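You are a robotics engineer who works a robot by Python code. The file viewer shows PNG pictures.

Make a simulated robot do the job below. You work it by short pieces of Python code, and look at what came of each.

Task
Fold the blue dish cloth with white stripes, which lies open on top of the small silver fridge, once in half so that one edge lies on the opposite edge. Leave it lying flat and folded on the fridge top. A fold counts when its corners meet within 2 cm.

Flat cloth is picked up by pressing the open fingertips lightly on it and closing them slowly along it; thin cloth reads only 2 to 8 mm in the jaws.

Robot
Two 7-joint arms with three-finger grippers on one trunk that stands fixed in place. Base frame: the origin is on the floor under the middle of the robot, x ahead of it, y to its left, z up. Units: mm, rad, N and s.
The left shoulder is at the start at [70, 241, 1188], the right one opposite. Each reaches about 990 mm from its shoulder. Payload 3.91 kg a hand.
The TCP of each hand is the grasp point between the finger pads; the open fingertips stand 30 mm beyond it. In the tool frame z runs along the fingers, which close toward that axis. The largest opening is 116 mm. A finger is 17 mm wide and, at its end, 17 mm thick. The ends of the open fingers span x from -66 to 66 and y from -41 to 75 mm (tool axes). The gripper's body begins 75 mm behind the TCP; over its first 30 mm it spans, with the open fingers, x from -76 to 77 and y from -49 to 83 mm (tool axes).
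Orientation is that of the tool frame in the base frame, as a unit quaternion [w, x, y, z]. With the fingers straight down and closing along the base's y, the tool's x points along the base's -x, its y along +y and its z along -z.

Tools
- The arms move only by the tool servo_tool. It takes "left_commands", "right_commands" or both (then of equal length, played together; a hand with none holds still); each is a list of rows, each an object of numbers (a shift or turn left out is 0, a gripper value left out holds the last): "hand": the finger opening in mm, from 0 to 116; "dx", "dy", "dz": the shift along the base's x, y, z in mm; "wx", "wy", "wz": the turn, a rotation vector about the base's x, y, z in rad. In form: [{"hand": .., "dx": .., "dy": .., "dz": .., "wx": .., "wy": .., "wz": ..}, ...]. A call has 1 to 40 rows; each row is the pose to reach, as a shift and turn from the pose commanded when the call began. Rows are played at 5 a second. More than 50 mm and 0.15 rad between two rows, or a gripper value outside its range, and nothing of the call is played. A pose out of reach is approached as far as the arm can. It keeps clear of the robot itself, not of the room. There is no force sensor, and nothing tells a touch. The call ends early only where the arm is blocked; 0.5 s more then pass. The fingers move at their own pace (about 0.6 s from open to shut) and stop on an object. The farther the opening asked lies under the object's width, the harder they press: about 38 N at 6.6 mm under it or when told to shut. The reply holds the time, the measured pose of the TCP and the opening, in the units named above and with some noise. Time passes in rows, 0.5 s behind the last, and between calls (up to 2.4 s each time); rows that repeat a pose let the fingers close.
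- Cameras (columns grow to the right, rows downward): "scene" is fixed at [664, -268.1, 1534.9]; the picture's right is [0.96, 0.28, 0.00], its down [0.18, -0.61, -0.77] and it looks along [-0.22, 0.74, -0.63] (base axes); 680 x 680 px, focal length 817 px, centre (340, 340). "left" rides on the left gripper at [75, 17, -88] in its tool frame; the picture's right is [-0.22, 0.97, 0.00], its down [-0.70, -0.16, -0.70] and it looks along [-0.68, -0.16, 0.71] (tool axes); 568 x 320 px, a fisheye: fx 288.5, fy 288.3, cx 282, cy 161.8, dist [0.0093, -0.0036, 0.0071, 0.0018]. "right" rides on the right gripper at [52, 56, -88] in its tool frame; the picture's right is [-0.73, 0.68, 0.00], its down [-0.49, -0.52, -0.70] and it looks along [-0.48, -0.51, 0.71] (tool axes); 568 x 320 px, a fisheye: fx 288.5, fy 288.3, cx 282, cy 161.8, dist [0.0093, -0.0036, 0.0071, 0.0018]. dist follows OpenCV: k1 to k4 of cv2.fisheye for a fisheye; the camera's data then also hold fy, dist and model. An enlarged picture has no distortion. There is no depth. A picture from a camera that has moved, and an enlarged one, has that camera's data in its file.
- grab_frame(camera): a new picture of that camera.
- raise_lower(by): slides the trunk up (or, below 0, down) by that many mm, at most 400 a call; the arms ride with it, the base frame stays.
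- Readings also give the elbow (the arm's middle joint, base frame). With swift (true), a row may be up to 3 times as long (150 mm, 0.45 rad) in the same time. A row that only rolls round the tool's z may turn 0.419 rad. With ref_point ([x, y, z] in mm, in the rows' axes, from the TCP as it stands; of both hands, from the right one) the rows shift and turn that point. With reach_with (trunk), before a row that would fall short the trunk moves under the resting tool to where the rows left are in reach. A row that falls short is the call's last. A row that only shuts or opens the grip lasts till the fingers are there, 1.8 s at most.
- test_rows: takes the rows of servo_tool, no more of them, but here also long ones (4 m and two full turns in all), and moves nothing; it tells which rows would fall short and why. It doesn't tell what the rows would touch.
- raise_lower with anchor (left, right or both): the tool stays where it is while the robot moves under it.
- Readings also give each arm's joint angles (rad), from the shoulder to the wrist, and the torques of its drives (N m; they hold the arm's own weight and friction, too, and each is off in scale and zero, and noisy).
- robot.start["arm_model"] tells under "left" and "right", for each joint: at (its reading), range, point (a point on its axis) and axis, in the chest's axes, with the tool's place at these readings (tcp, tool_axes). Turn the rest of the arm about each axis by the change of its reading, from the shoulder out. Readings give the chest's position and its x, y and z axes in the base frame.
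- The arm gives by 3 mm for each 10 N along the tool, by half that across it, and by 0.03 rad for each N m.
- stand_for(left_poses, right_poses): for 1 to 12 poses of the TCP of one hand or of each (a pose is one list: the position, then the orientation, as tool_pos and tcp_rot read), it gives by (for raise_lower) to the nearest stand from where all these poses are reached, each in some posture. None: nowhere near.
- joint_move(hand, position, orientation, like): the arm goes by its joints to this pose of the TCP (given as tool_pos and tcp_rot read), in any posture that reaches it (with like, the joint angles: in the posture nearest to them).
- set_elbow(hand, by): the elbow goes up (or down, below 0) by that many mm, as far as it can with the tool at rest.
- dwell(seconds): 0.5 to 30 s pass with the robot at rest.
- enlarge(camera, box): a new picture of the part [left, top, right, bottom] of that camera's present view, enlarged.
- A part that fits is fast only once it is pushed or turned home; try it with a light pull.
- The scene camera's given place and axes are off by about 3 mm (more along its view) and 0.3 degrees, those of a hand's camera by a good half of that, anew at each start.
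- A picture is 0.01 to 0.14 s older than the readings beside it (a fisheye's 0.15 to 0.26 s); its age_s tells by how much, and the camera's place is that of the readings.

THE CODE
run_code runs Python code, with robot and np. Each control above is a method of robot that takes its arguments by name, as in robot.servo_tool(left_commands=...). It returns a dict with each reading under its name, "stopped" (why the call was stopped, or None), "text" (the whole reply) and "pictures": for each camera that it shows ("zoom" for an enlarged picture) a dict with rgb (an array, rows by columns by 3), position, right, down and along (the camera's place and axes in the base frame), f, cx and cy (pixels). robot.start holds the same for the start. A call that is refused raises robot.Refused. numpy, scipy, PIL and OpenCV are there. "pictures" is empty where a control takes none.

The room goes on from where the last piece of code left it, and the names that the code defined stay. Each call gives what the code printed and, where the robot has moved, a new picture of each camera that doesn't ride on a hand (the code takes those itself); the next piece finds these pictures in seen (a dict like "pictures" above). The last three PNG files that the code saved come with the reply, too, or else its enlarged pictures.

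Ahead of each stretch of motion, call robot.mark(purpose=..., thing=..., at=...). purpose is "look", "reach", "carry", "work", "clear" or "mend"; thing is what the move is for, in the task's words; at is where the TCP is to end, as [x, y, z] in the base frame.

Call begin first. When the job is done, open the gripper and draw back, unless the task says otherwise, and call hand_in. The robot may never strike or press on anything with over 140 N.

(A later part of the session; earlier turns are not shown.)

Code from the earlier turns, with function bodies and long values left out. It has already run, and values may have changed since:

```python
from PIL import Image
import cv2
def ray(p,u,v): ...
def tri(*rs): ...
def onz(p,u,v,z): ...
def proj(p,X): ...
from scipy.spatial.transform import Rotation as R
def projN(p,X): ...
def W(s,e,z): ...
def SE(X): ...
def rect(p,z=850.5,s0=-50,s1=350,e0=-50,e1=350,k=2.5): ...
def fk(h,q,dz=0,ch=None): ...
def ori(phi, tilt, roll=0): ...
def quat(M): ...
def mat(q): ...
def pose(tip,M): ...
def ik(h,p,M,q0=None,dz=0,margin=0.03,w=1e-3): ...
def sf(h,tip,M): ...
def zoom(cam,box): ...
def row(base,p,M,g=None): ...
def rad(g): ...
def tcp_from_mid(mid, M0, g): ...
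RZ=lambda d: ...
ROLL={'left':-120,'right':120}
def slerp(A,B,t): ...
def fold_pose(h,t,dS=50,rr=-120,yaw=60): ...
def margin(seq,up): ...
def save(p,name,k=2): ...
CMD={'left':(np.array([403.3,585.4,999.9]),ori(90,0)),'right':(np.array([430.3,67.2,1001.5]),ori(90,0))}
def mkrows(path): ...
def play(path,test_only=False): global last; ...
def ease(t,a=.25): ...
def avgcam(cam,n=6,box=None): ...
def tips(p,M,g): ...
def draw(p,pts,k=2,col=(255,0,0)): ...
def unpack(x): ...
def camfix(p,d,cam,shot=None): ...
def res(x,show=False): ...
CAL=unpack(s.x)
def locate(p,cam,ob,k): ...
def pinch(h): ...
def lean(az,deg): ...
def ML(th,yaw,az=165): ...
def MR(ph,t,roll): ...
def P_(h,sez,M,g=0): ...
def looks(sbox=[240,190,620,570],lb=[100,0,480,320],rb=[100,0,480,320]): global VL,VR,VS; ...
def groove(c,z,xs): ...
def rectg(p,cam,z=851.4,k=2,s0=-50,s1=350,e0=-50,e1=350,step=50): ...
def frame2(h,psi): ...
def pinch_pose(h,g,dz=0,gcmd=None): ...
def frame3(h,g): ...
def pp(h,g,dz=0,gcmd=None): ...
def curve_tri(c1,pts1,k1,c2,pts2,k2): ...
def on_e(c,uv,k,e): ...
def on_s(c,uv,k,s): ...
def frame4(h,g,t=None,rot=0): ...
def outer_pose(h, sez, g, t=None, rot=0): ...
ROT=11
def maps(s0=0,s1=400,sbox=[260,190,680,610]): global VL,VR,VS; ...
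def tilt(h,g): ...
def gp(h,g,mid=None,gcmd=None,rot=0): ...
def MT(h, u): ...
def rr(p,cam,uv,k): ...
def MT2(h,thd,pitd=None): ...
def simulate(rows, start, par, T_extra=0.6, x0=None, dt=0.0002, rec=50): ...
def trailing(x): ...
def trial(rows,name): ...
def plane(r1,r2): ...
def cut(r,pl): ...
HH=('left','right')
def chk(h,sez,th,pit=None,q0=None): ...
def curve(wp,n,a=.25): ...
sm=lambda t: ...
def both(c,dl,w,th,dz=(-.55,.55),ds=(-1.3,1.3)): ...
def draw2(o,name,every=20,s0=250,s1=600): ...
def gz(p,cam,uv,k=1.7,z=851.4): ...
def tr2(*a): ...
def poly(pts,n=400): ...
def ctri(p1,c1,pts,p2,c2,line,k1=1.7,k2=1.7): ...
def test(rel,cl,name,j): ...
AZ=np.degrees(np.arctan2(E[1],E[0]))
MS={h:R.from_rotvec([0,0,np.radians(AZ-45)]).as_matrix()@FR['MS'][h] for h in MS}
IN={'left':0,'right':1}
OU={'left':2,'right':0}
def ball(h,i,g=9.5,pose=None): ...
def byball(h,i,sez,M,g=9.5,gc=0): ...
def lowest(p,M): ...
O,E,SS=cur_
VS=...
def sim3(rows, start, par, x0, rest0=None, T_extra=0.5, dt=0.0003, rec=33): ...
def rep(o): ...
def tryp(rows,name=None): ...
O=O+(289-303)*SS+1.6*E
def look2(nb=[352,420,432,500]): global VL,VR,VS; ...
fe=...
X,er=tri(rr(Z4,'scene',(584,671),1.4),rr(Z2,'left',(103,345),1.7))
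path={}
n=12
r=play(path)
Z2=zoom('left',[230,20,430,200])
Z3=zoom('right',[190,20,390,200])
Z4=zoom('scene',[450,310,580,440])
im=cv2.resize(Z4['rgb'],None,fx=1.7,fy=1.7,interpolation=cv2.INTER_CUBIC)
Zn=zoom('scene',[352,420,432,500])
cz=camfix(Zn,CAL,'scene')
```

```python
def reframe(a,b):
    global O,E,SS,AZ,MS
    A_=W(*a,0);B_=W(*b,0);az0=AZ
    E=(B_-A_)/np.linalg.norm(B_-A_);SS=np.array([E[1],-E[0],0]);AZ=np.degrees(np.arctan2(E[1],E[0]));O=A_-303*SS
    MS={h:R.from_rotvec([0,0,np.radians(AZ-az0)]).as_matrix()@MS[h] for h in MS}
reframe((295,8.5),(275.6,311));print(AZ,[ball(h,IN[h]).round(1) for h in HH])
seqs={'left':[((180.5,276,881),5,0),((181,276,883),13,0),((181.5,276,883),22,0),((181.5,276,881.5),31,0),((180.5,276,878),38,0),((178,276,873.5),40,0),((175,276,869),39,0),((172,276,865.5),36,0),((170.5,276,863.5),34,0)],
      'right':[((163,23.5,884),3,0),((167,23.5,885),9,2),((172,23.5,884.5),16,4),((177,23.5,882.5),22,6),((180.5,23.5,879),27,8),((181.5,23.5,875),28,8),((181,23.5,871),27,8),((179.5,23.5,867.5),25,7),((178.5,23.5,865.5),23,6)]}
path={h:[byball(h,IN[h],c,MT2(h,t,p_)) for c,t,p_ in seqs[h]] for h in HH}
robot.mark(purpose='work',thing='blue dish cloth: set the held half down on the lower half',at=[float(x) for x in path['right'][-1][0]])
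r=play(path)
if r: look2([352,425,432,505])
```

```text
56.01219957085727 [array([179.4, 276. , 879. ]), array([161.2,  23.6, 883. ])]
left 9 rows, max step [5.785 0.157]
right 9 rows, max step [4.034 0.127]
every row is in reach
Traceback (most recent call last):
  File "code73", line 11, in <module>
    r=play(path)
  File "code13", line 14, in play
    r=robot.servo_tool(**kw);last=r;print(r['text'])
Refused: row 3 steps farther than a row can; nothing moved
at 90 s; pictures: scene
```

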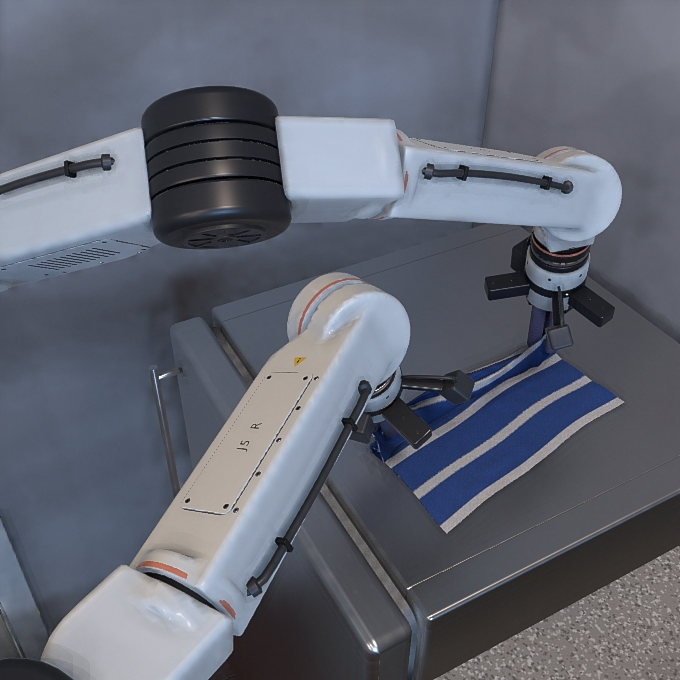

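```python
seqs={'left':[((179.5,276,880.5),4,0),((180,276,882),11,0),((180.5,276,882.5),18.5,0),((181,276,882),26,0),((181,276,880.5),33,0),((180,276,877.5),38,0),((178,276,873.5),40,0),((175,276,869),39,0),((172,276,865.5),36,0),((170.5,276,863.5),34,0)],
      'right':[((163,23.5,884),3,0),((166,23.5,884.5),8,1),((170,23.5,884.5),13,3),((174.5,23.5,883.5),18,5),((178,23.5,881.5),23,6.5),((180.5,23.5,878.5),27,8),((181.5,23.5,875),28,8),((181,23.5,871),27,8),((179.5,23.5,867.5),25,7),((178.5,23.5,865.5),23,6)]}
path={h:[byball(h,IN[h],c,MT2(h,t,p_)) for c,t,p_ in seqs[h]] for h in HH}
robot.mark(purpose='work',thing='blue dish cloth: set the held half down on the lower half',at=[float(x) for x in path['right'][-1][0]])
r=play(path)
if r: look2([352,425,432,505])
```

```text
left 10 rows, max step [5.09  0.131]
right 10 rows, max step [4.006 0.094]
every row is in reach
time_s: 92.8
left_tool_pos: [662.6, 574.1, 888.0]
left_tcp_rot: [-0.088, 0.84, -0.481, 0.234]
left_finger_gap: 8.3
left_joint angles: [2.325, 0.22, -0.675, 1.531, 1.368, -0.876, 0.925]
left_joint torques: [22.75, -10.4, -3.58, -8.92, 0.51, 0.12, -0.07]
left_elbow: [346.0, 343.3, 1312.7]
right_tool_pos: [530.0, 350.8, 890.5]
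right_tcp_rot: [-0.054, 0.811, 0.528, 0.247]
right_finger_gap: 8.3
right_joint angles: [1.592, -0.241, 1.553, 1.347, 0.798, 1.426, 0.101]
right_joint torques: [21.8, -0.53, 13.49, -1.04, -0.63, -0.65, 0.19]
right_elbow: [425.4, -120.0, 1096.8]
left joints allow a turn about the tool's z of: [5.411, -2.094]
right joints allow a turn about the tool's z of: [3.316, -3.316]
trunk travel left (down, up): [-625.0, 215.0]
chest position: [4.5, 3.3, 1089.0]
chest axes: [[1.0, 0.0001, -0.0043], [-0.0001, 1.0, -0.0027], [0.0043, 0.0027, 1.0]]
left pos err [-0.8 -1.3  0.7] rot err [-0.004  0.003 -0.001]
right pos err [-1.2 -1.3 -0.1] rot err [-0.003  0.001  0.002]
left [array([170.5, 274.4, 864.2]), array([167.9, 296.8, 868.1]), array([186.9, 286.2, 875.2])]
right [array([195.4,  34.2, 874. ]), array([178.3,  21.7, 865.4]), array([173.7,  41.6, 875.8])]
at 93 s; pictures: scene, s.png, b.png, a.png
```

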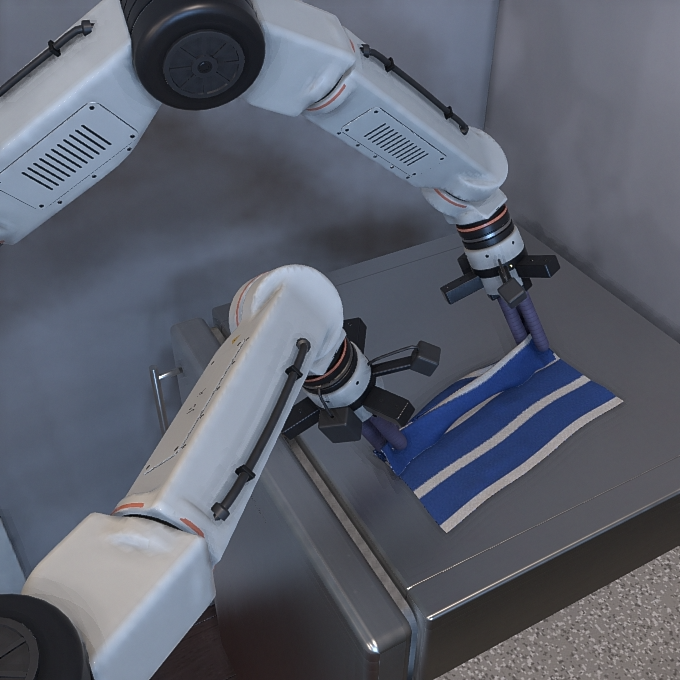

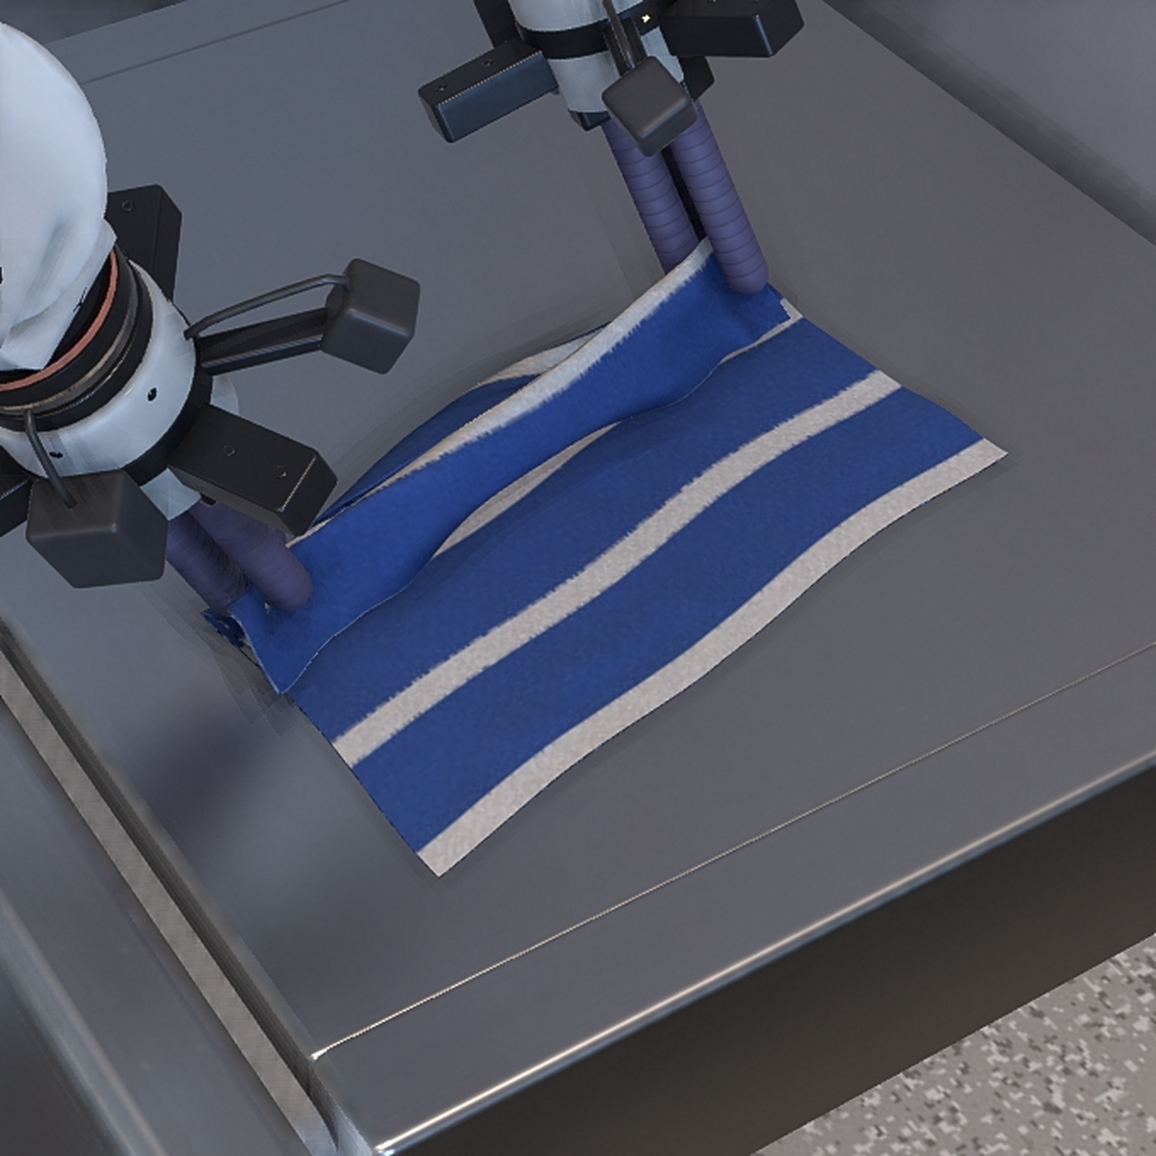

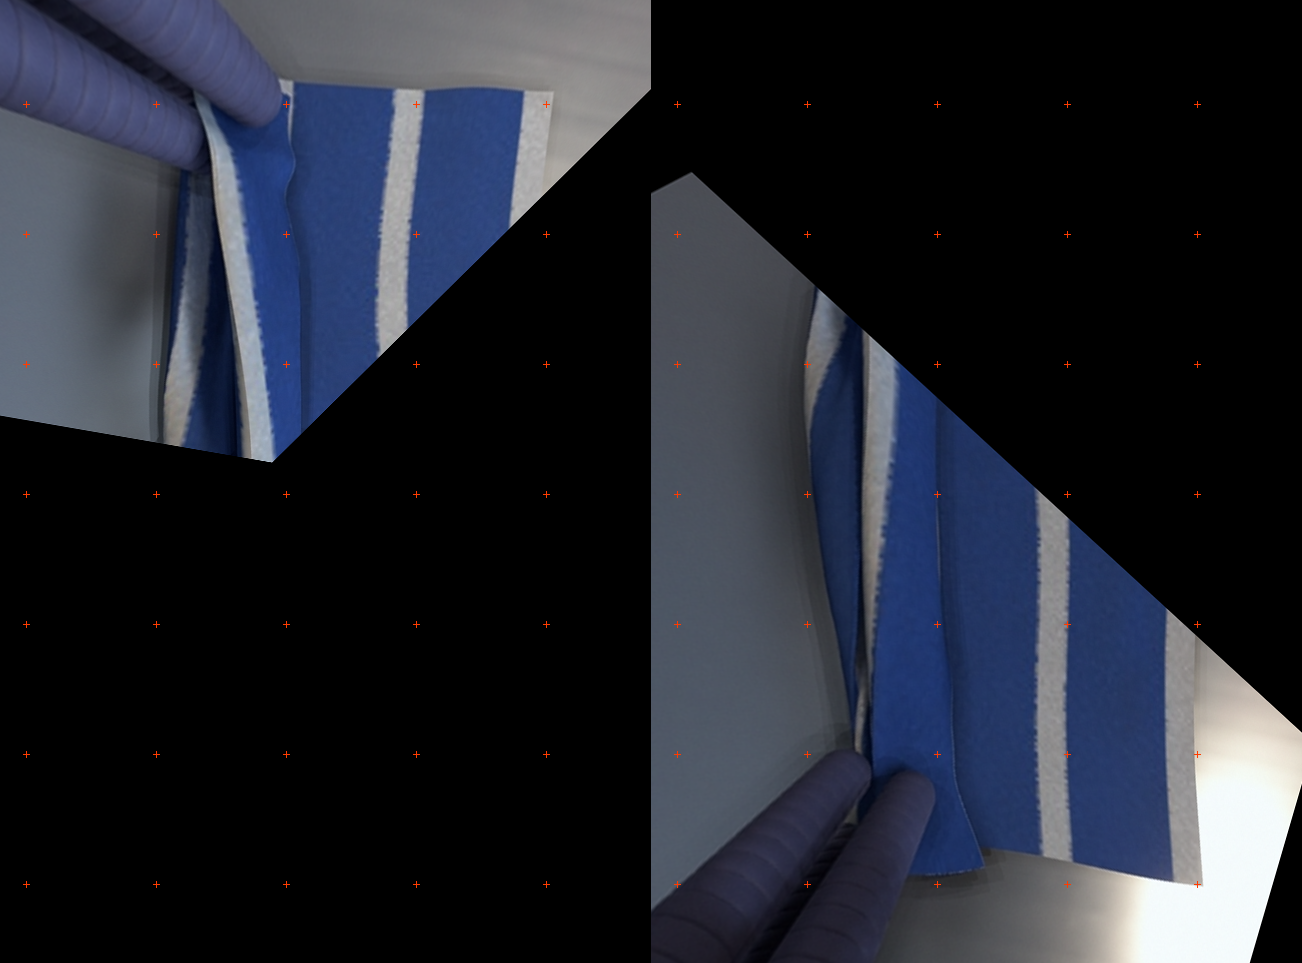

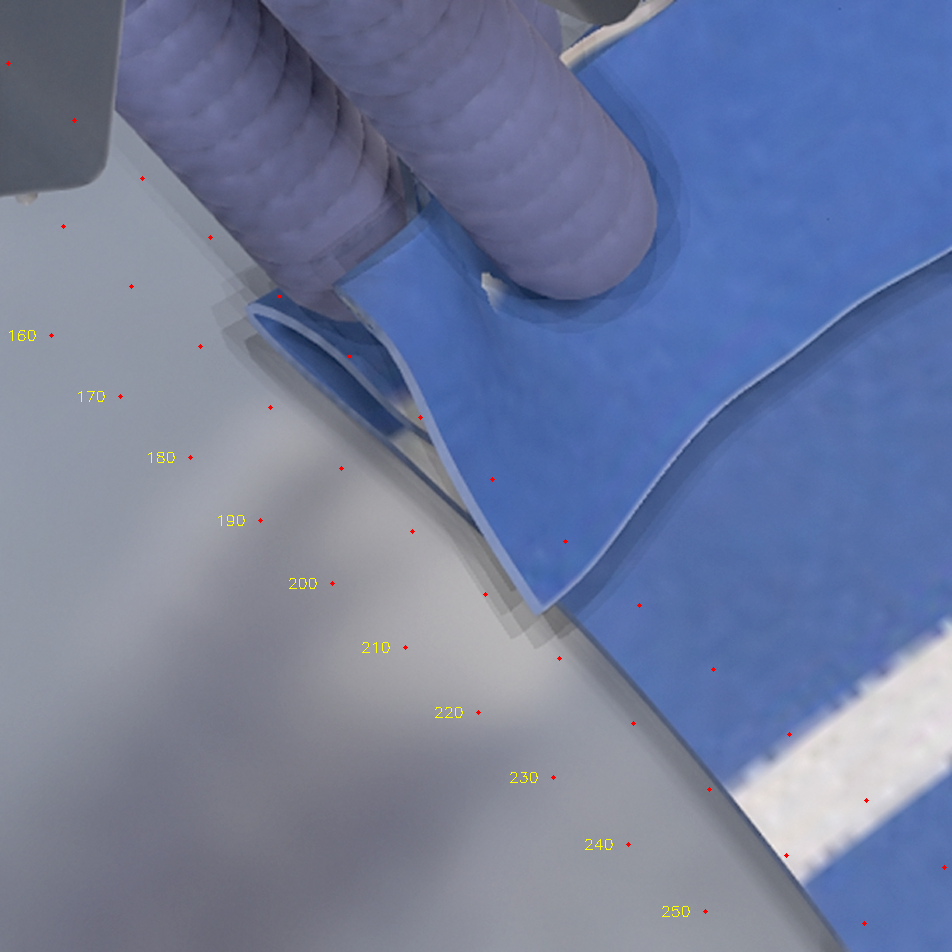

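```python
print(ROT)
TT={'left':14,'right':28}
def spread(h,g,inner=None,outer=None,de=12,dzo=0,t=None,gc=None):
    # inner (-s) and outer (+s) ball: de = e of outer minus e of inner, dzo = height of outer over inner
    t=TT[h] if t is None else t;D=3**.5*rad(g)
    psi=np.degrees(np.arcsin(de/D));Mo=R.from_rotvec(-np.arcsin(dzo/(D*np.cos(np.radians(psi))))*E).as_matrix()@ori(AZ+psi,t);M=Mo@RZ(ROLL[h])
    return byball(h,IN[h] if inner is not None else OU[h],inner if inner is not None else outer,M,g,g if gc is None else gc)
for h in HH:
    ps=spread(h,9.5,(170,276,858),de=11.8 if h=='left' else 12.5);print(h,[ball(h,i,pose=ps).round(1) for i in range(3)],R.from_matrix(ps[1]@MS[h].T).magnitude())
    ps=spread(h,116,(170,276,858),de=12,dzo=.5);print(h,[ball(h,i,116,pose=ps).round(1) for i in range(3)])
INN={'left':np.array([169.5,276.5,856.6]),'right':np.array([178.5,23.5,858.2])};DE0={'left':11.8,'right':12.5};DE1={'left':14,'right':11}
def dzo(h,g): return .4 if h=='left' else .4+2.1*(1-sm((g-11)/18))
def sp(h,g): return spread(h,g,INN[h],de=DE0[h]+(DE1[h]-DE0[h])*(g-9.5)/106.5,dzo=dzo(h,g))
path={}
for h in HH:
    b0=ball(h,IN[h]);M1=sp(h,9.5)[1];path[h]=[]
    for u,v in zip((.12,.33,.55,.77,.93,1,1),(.1,.25,.4,.55,.75,.95,1)):
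        path[h].append(byball(h,IN[h],b0+(INN[h]-b0)*v,slerp(CMD[h][1],M1,u)))
    path[h]+=[sp(h,g) for g in (13,16.5,20,23.5)]
play(path,True)
full={h:path[h]+[sp(h,g) for g in np.linspace(27,116,26)] for h in HH};play(full,True)
```

```text
11
left [array([170., 276., 858.]), array([169.9, 298.4, 862.8]), array([189.7, 287.8, 858. ])] 0.0032847317891356977
left [array([170., 276., 858.]), array([217.1, 378.3, 882.3]), array([284.6, 288. , 858.5])]
right [array([189.2, 288.5, 858. ]), array([170., 276., 858.]), array([170.1, 297. , 867.3])] 0.003333725133138714
right [array([284.6, 288. , 858.5]), array([170., 276., 858.]), array([217.9, 369.6, 905. ])]
left 11 rows, max step [3.261 0.126]
right 11 rows, max step [2.177 0.08 ]
every row is in reach
left 37 rows, max step [3.261 0.126]
right 37 rows, max step [2.177 0.08 ]
every row is in reach
at 93 s; pictures: scene
```

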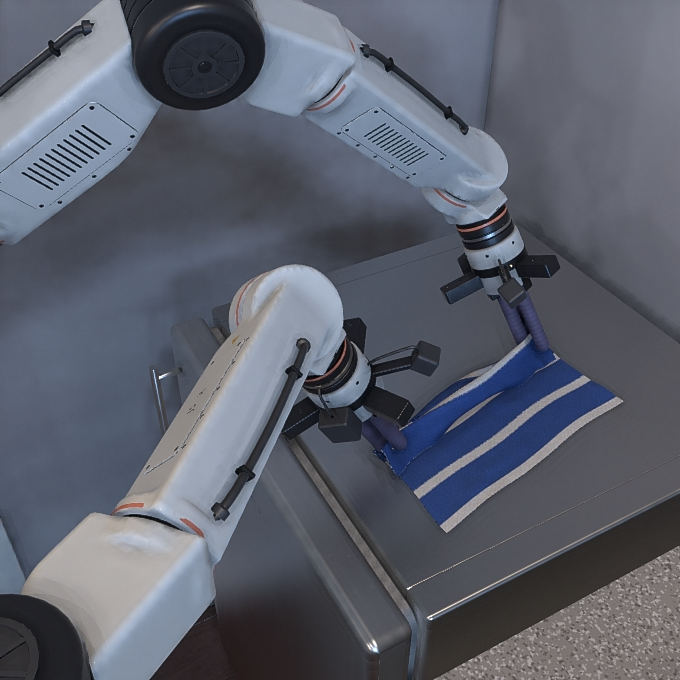

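```python
robot.mark(purpose='work',thing='blue dish cloth: pin the fold and draw the upper edge out to the lower edge',at=[float(x) for x in path['right'][-1][0]])
r=play(path)
if r: look2([352,425,432,505])
```

```text
left 11 rows, max step [3.261 0.126]
right 11 rows, max step [2.177 0.08 ]
every row is in reach
time_s: 95.7
left_tool_pos: [680.4, 566.4, 883.8]
left_tcp_rot: [-0.113, 0.794, -0.596, -0.044]
left_finger_gap: 23.2
left_joint angles: [2.047, -0.054, -0.869, 1.265, 1.038, -1.11, 1.332]
left_joint torques: [25.14, -4.04, -6.41, -6.98, 0.15, 0.03, 0.07]
left_elbow: [407.3, 246.3, 1238.5]
right_tool_pos: [544.1, 346.2, 885.4]
right_tcp_rot: [-0.184, 0.89, 0.388, 0.151]
right_finger_gap: 23.8
right_joint angles: [1.457, -0.199, 1.695, 1.248, 0.942, 1.415, 0.216]
right_joint torques: [21.76, -1.8, 10.77, 0.36, -0.44, -0.41, 0.14]
right_elbow: [425.2, -136.5, 1050.4]
left joints allow a turn about the tool's z of: [5.411, -1.745]
right joints allow a turn about the tool's z of: [3.142, -3.316]
trunk travel left (down, up): [-625.0, 215.0]
chest position: [2.8, 1.6, 1086.5]
chest axes: [[1.0, 0.0001, -0.0038], [-0.0001, 1.0, -0.0013], [0.0038, 0.0013, 1.0]]
left pos err [-0.5 -1.9  3.7] rot err [ 0.004  0.003 -0.   ]
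right pos err [-1.2 -2.   3. ] rot err [0.001 0.001 0.004]
left [array([170.1, 274.8, 860.4]), array([176.3, 308.2, 867.8]), array([202.8, 286.7, 860.6])]
right [array([211.5,  33.5, 862. ]), array([178.5,  21. , 861.2]), array([185.1,  52.5, 875.8])]
at 98 s; pictures: scene, s.png, b.png, a.png
```

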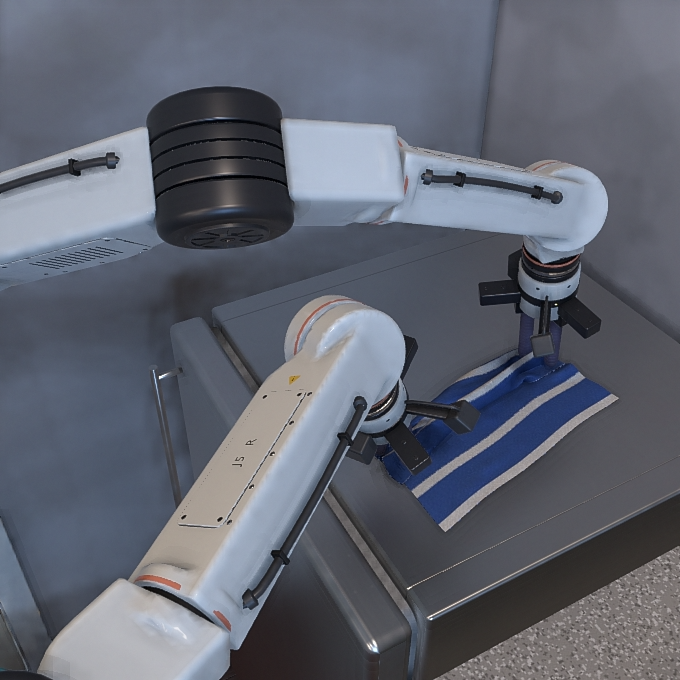

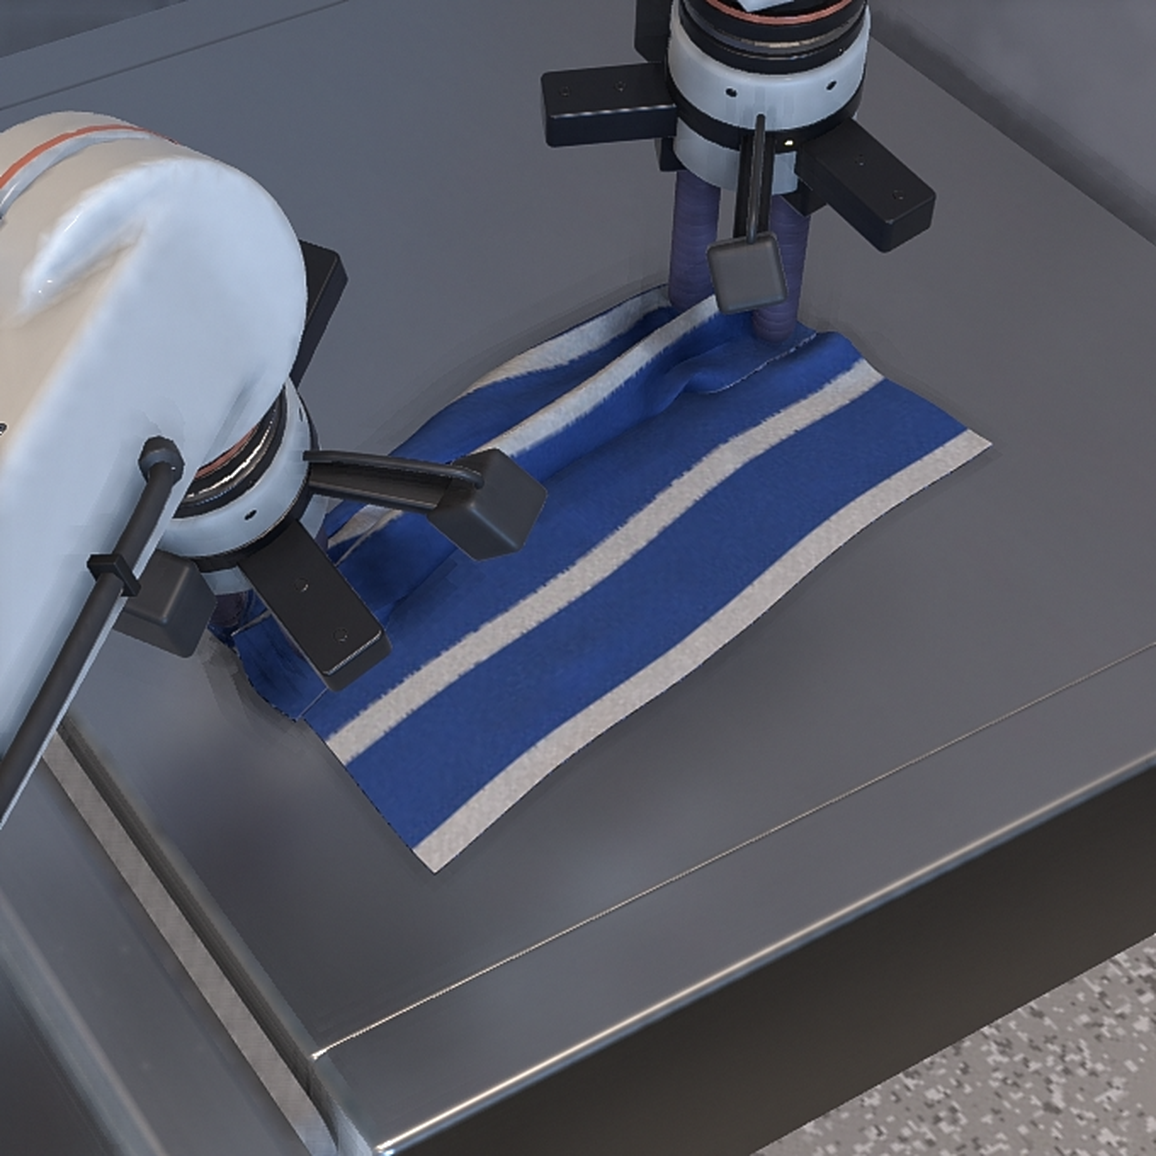

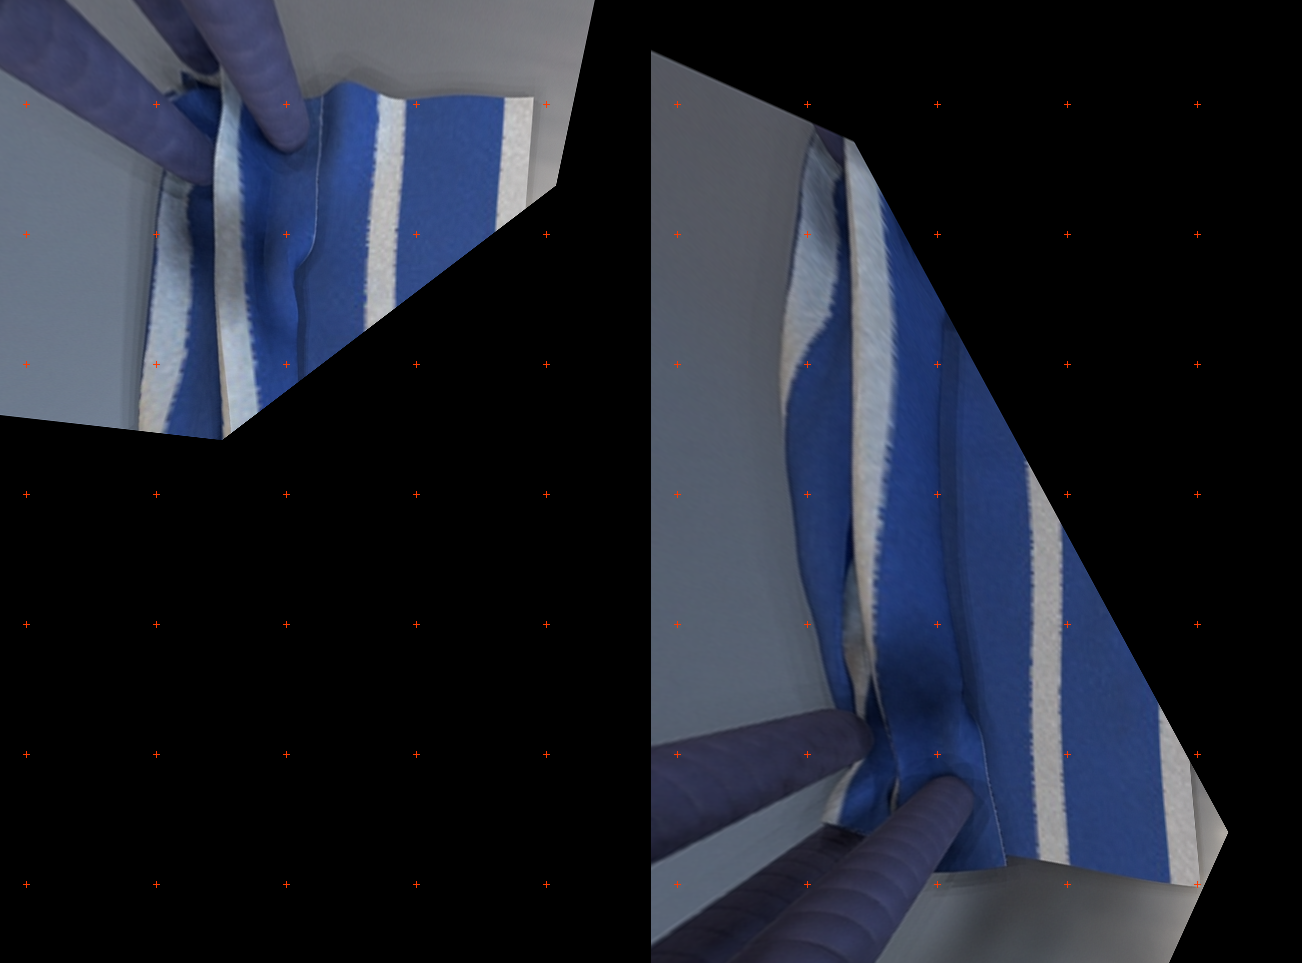

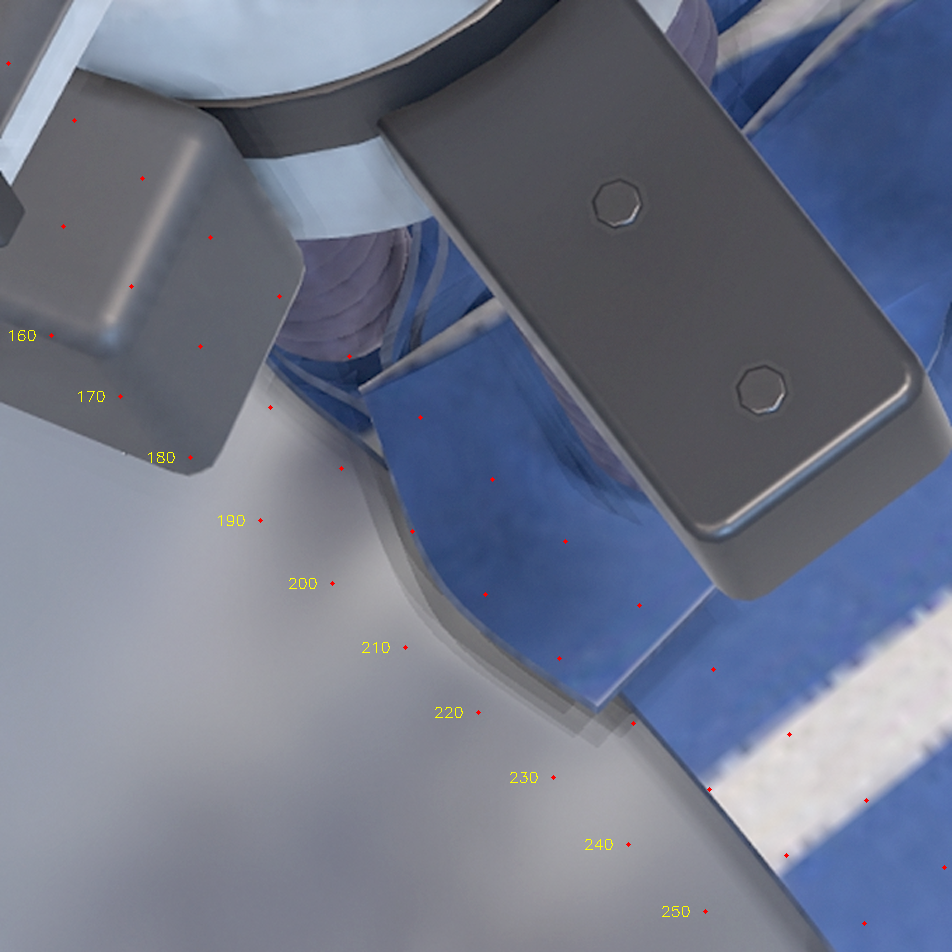

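```python
INN['left'][2]=857.3;INN['right'][2]=858.7
def sp(h,g):
    de={'left':12.1+3.9*sm((g-23.5)/35),'right':12.3-2.8*sm((g-23.5)/35)}[h]
    return spread(h,g,INN[h],de=de,dzo=.6)
path={h:[sp(h,g) for g in np.arange(27.5,68,4)] for h in HH}
r=play(path)
if r: look2([362,440,452,530])
```

```text
left 11 rows, max step [2.111 0.029]
right 11 rows, max step [2.102 0.038]
every row is in reach
time_s: 100.5
left_tool_pos: [702.0, 567.6, 885.9]
left_tcp_rot: [-0.114, 0.754, -0.645, -0.039]
left_finger_gap: 66.8
left_joint angles: [2.035, -0.017, -0.843, 1.185, 1.018, -1.122, 1.246]
left_joint torques: [25.54, -4.72, -6.19, -6.88, 0.1, 0.17, 0.06]
left_elbow: [410.7, 260.7, 1232.4]
right_tool_pos: [563.6, 342.6, 889.9]
right_tcp_rot: [-0.173, 0.93, 0.281, 0.163]
right_finger_gap: 67.2
right_joint angles: [1.459, -0.213, 1.709, 1.227, 0.838, 1.452, 0.436]
right_joint torques: [22.79, -1.34, 11.73, 0.39, -0.33, -0.42, 0.09]
right_elbow: [422.0, -130.6, 1052.1]
left joints allow a turn about the tool's z of: [5.236, -1.745]
right joints allow a turn about the tool's z of: [2.967, -3.491]
trunk travel left (down, up): [-625.0, 215.0]
chest position: [4.4, 2.3, 1088.2]
chest axes: [[1.0, 0.0, -0.004], [0.0, 1.0, -0.0018], [0.004, 0.0018, 1.0]]
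left pos err [-0.5 -1.3  2.4] rot err [0.001 0.006 0.004]
right pos err [-1.8 -1.9  2. ] rot err [-0.004  0.01   0.002]
left [array([170. , 275.2, 859.9]), array([191.8, 342.7, 875.1]), array([240.8, 291.4, 860.1])]
right [array([250.3,  30.3, 861.1]), array([178. ,  20.6, 861.1]), array([206.7,  81. , 890.3])]
at 101 s; pictures: scene, s.png, b.png, a.png
```

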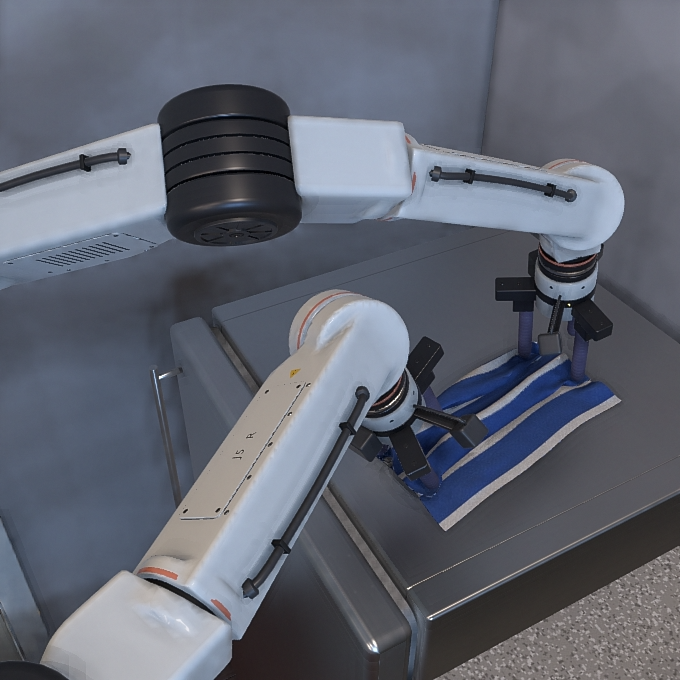

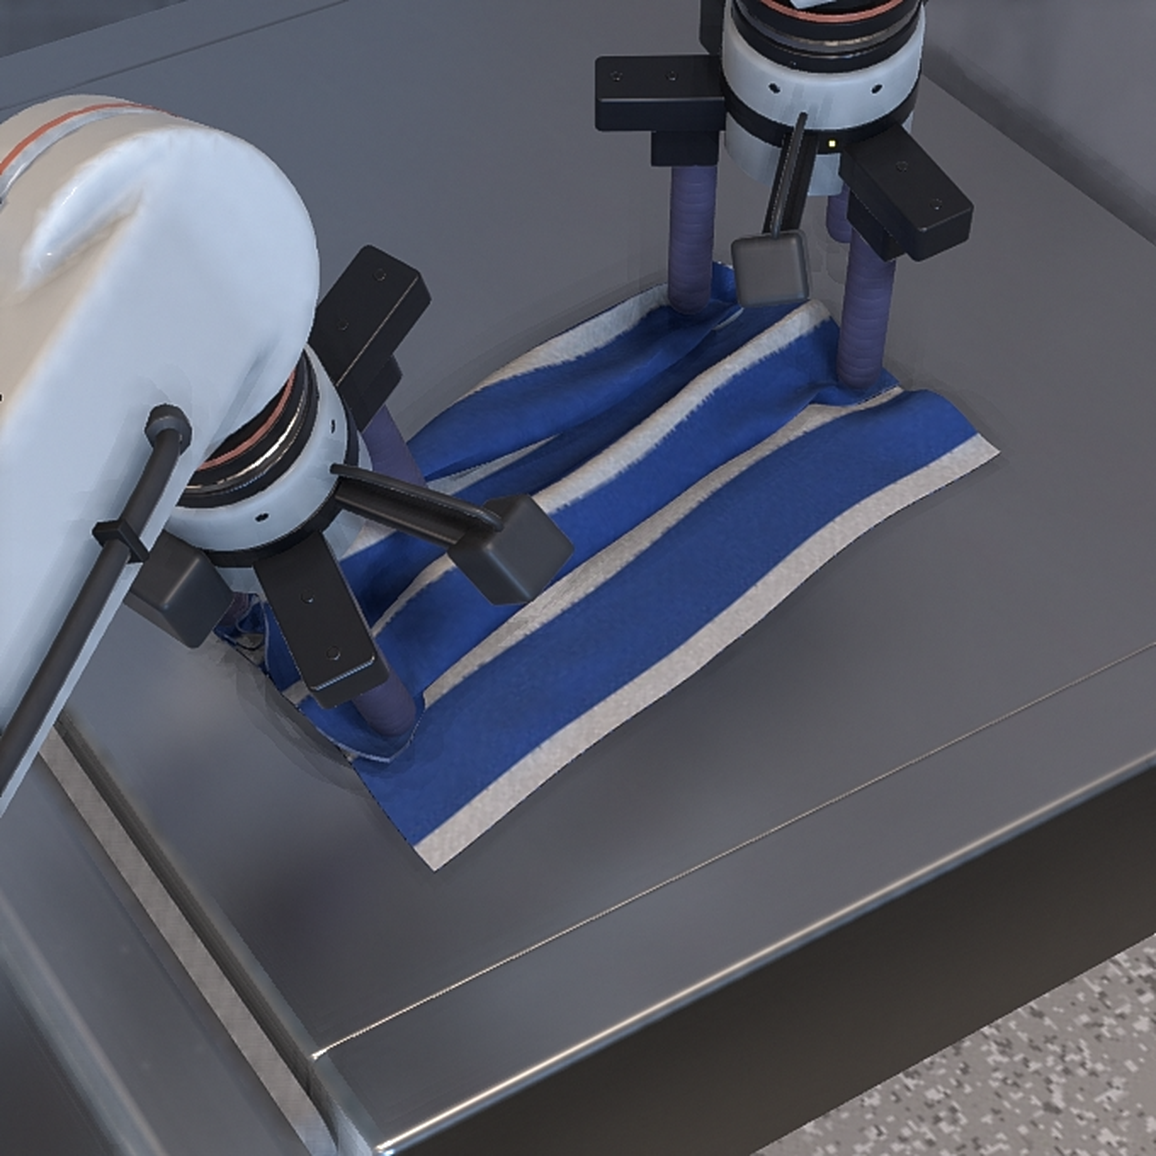

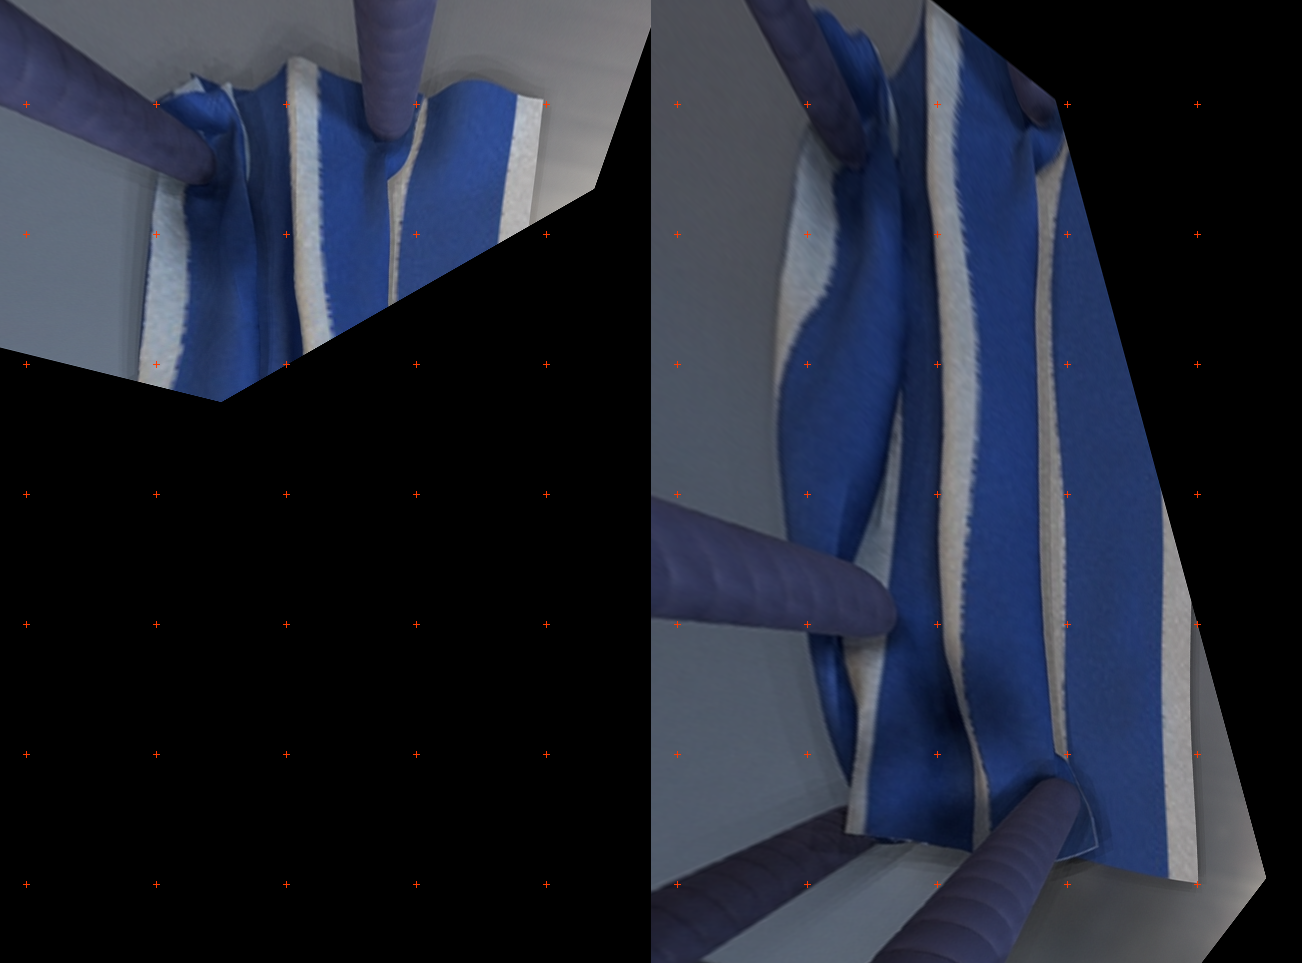

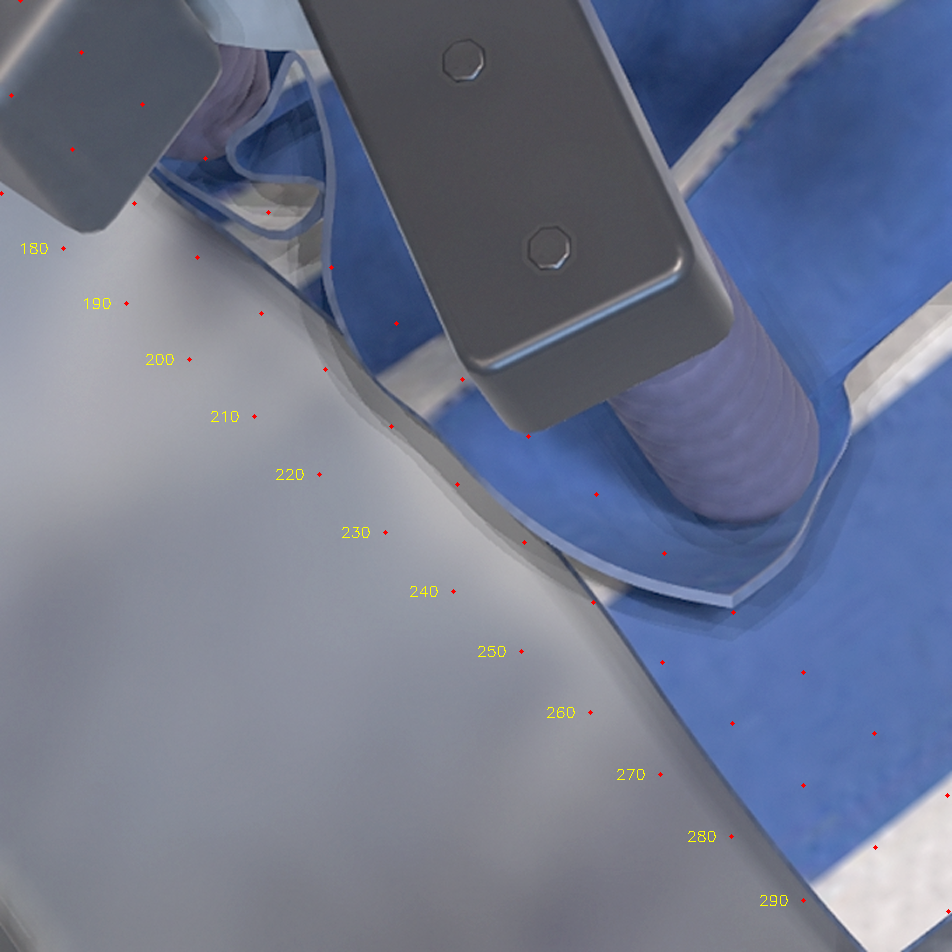

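```python
def bright(Z,name,k=1.7,g=.7):
    im=cv2.resize(Z['rgb'],None,fx=k,fy=k,interpolation=cv2.INTER_CUBIC);Image.fromarray(np.clip((im/255.)**g*255*1.1,0,255).astype(np.uint8)).save(name)
Z4=zoom('scene',[500,320,630,450]);bright(Z4,'a.png')
Z2=zoom('left',[110,0,410,240]);Z3=zoom('right',[170,0,470,240]);bright(Z2,'zl.png');bright(Z3,'zr.png')
```

```text
at 101 s; pictures: a.png, zl.png, zr.png
```

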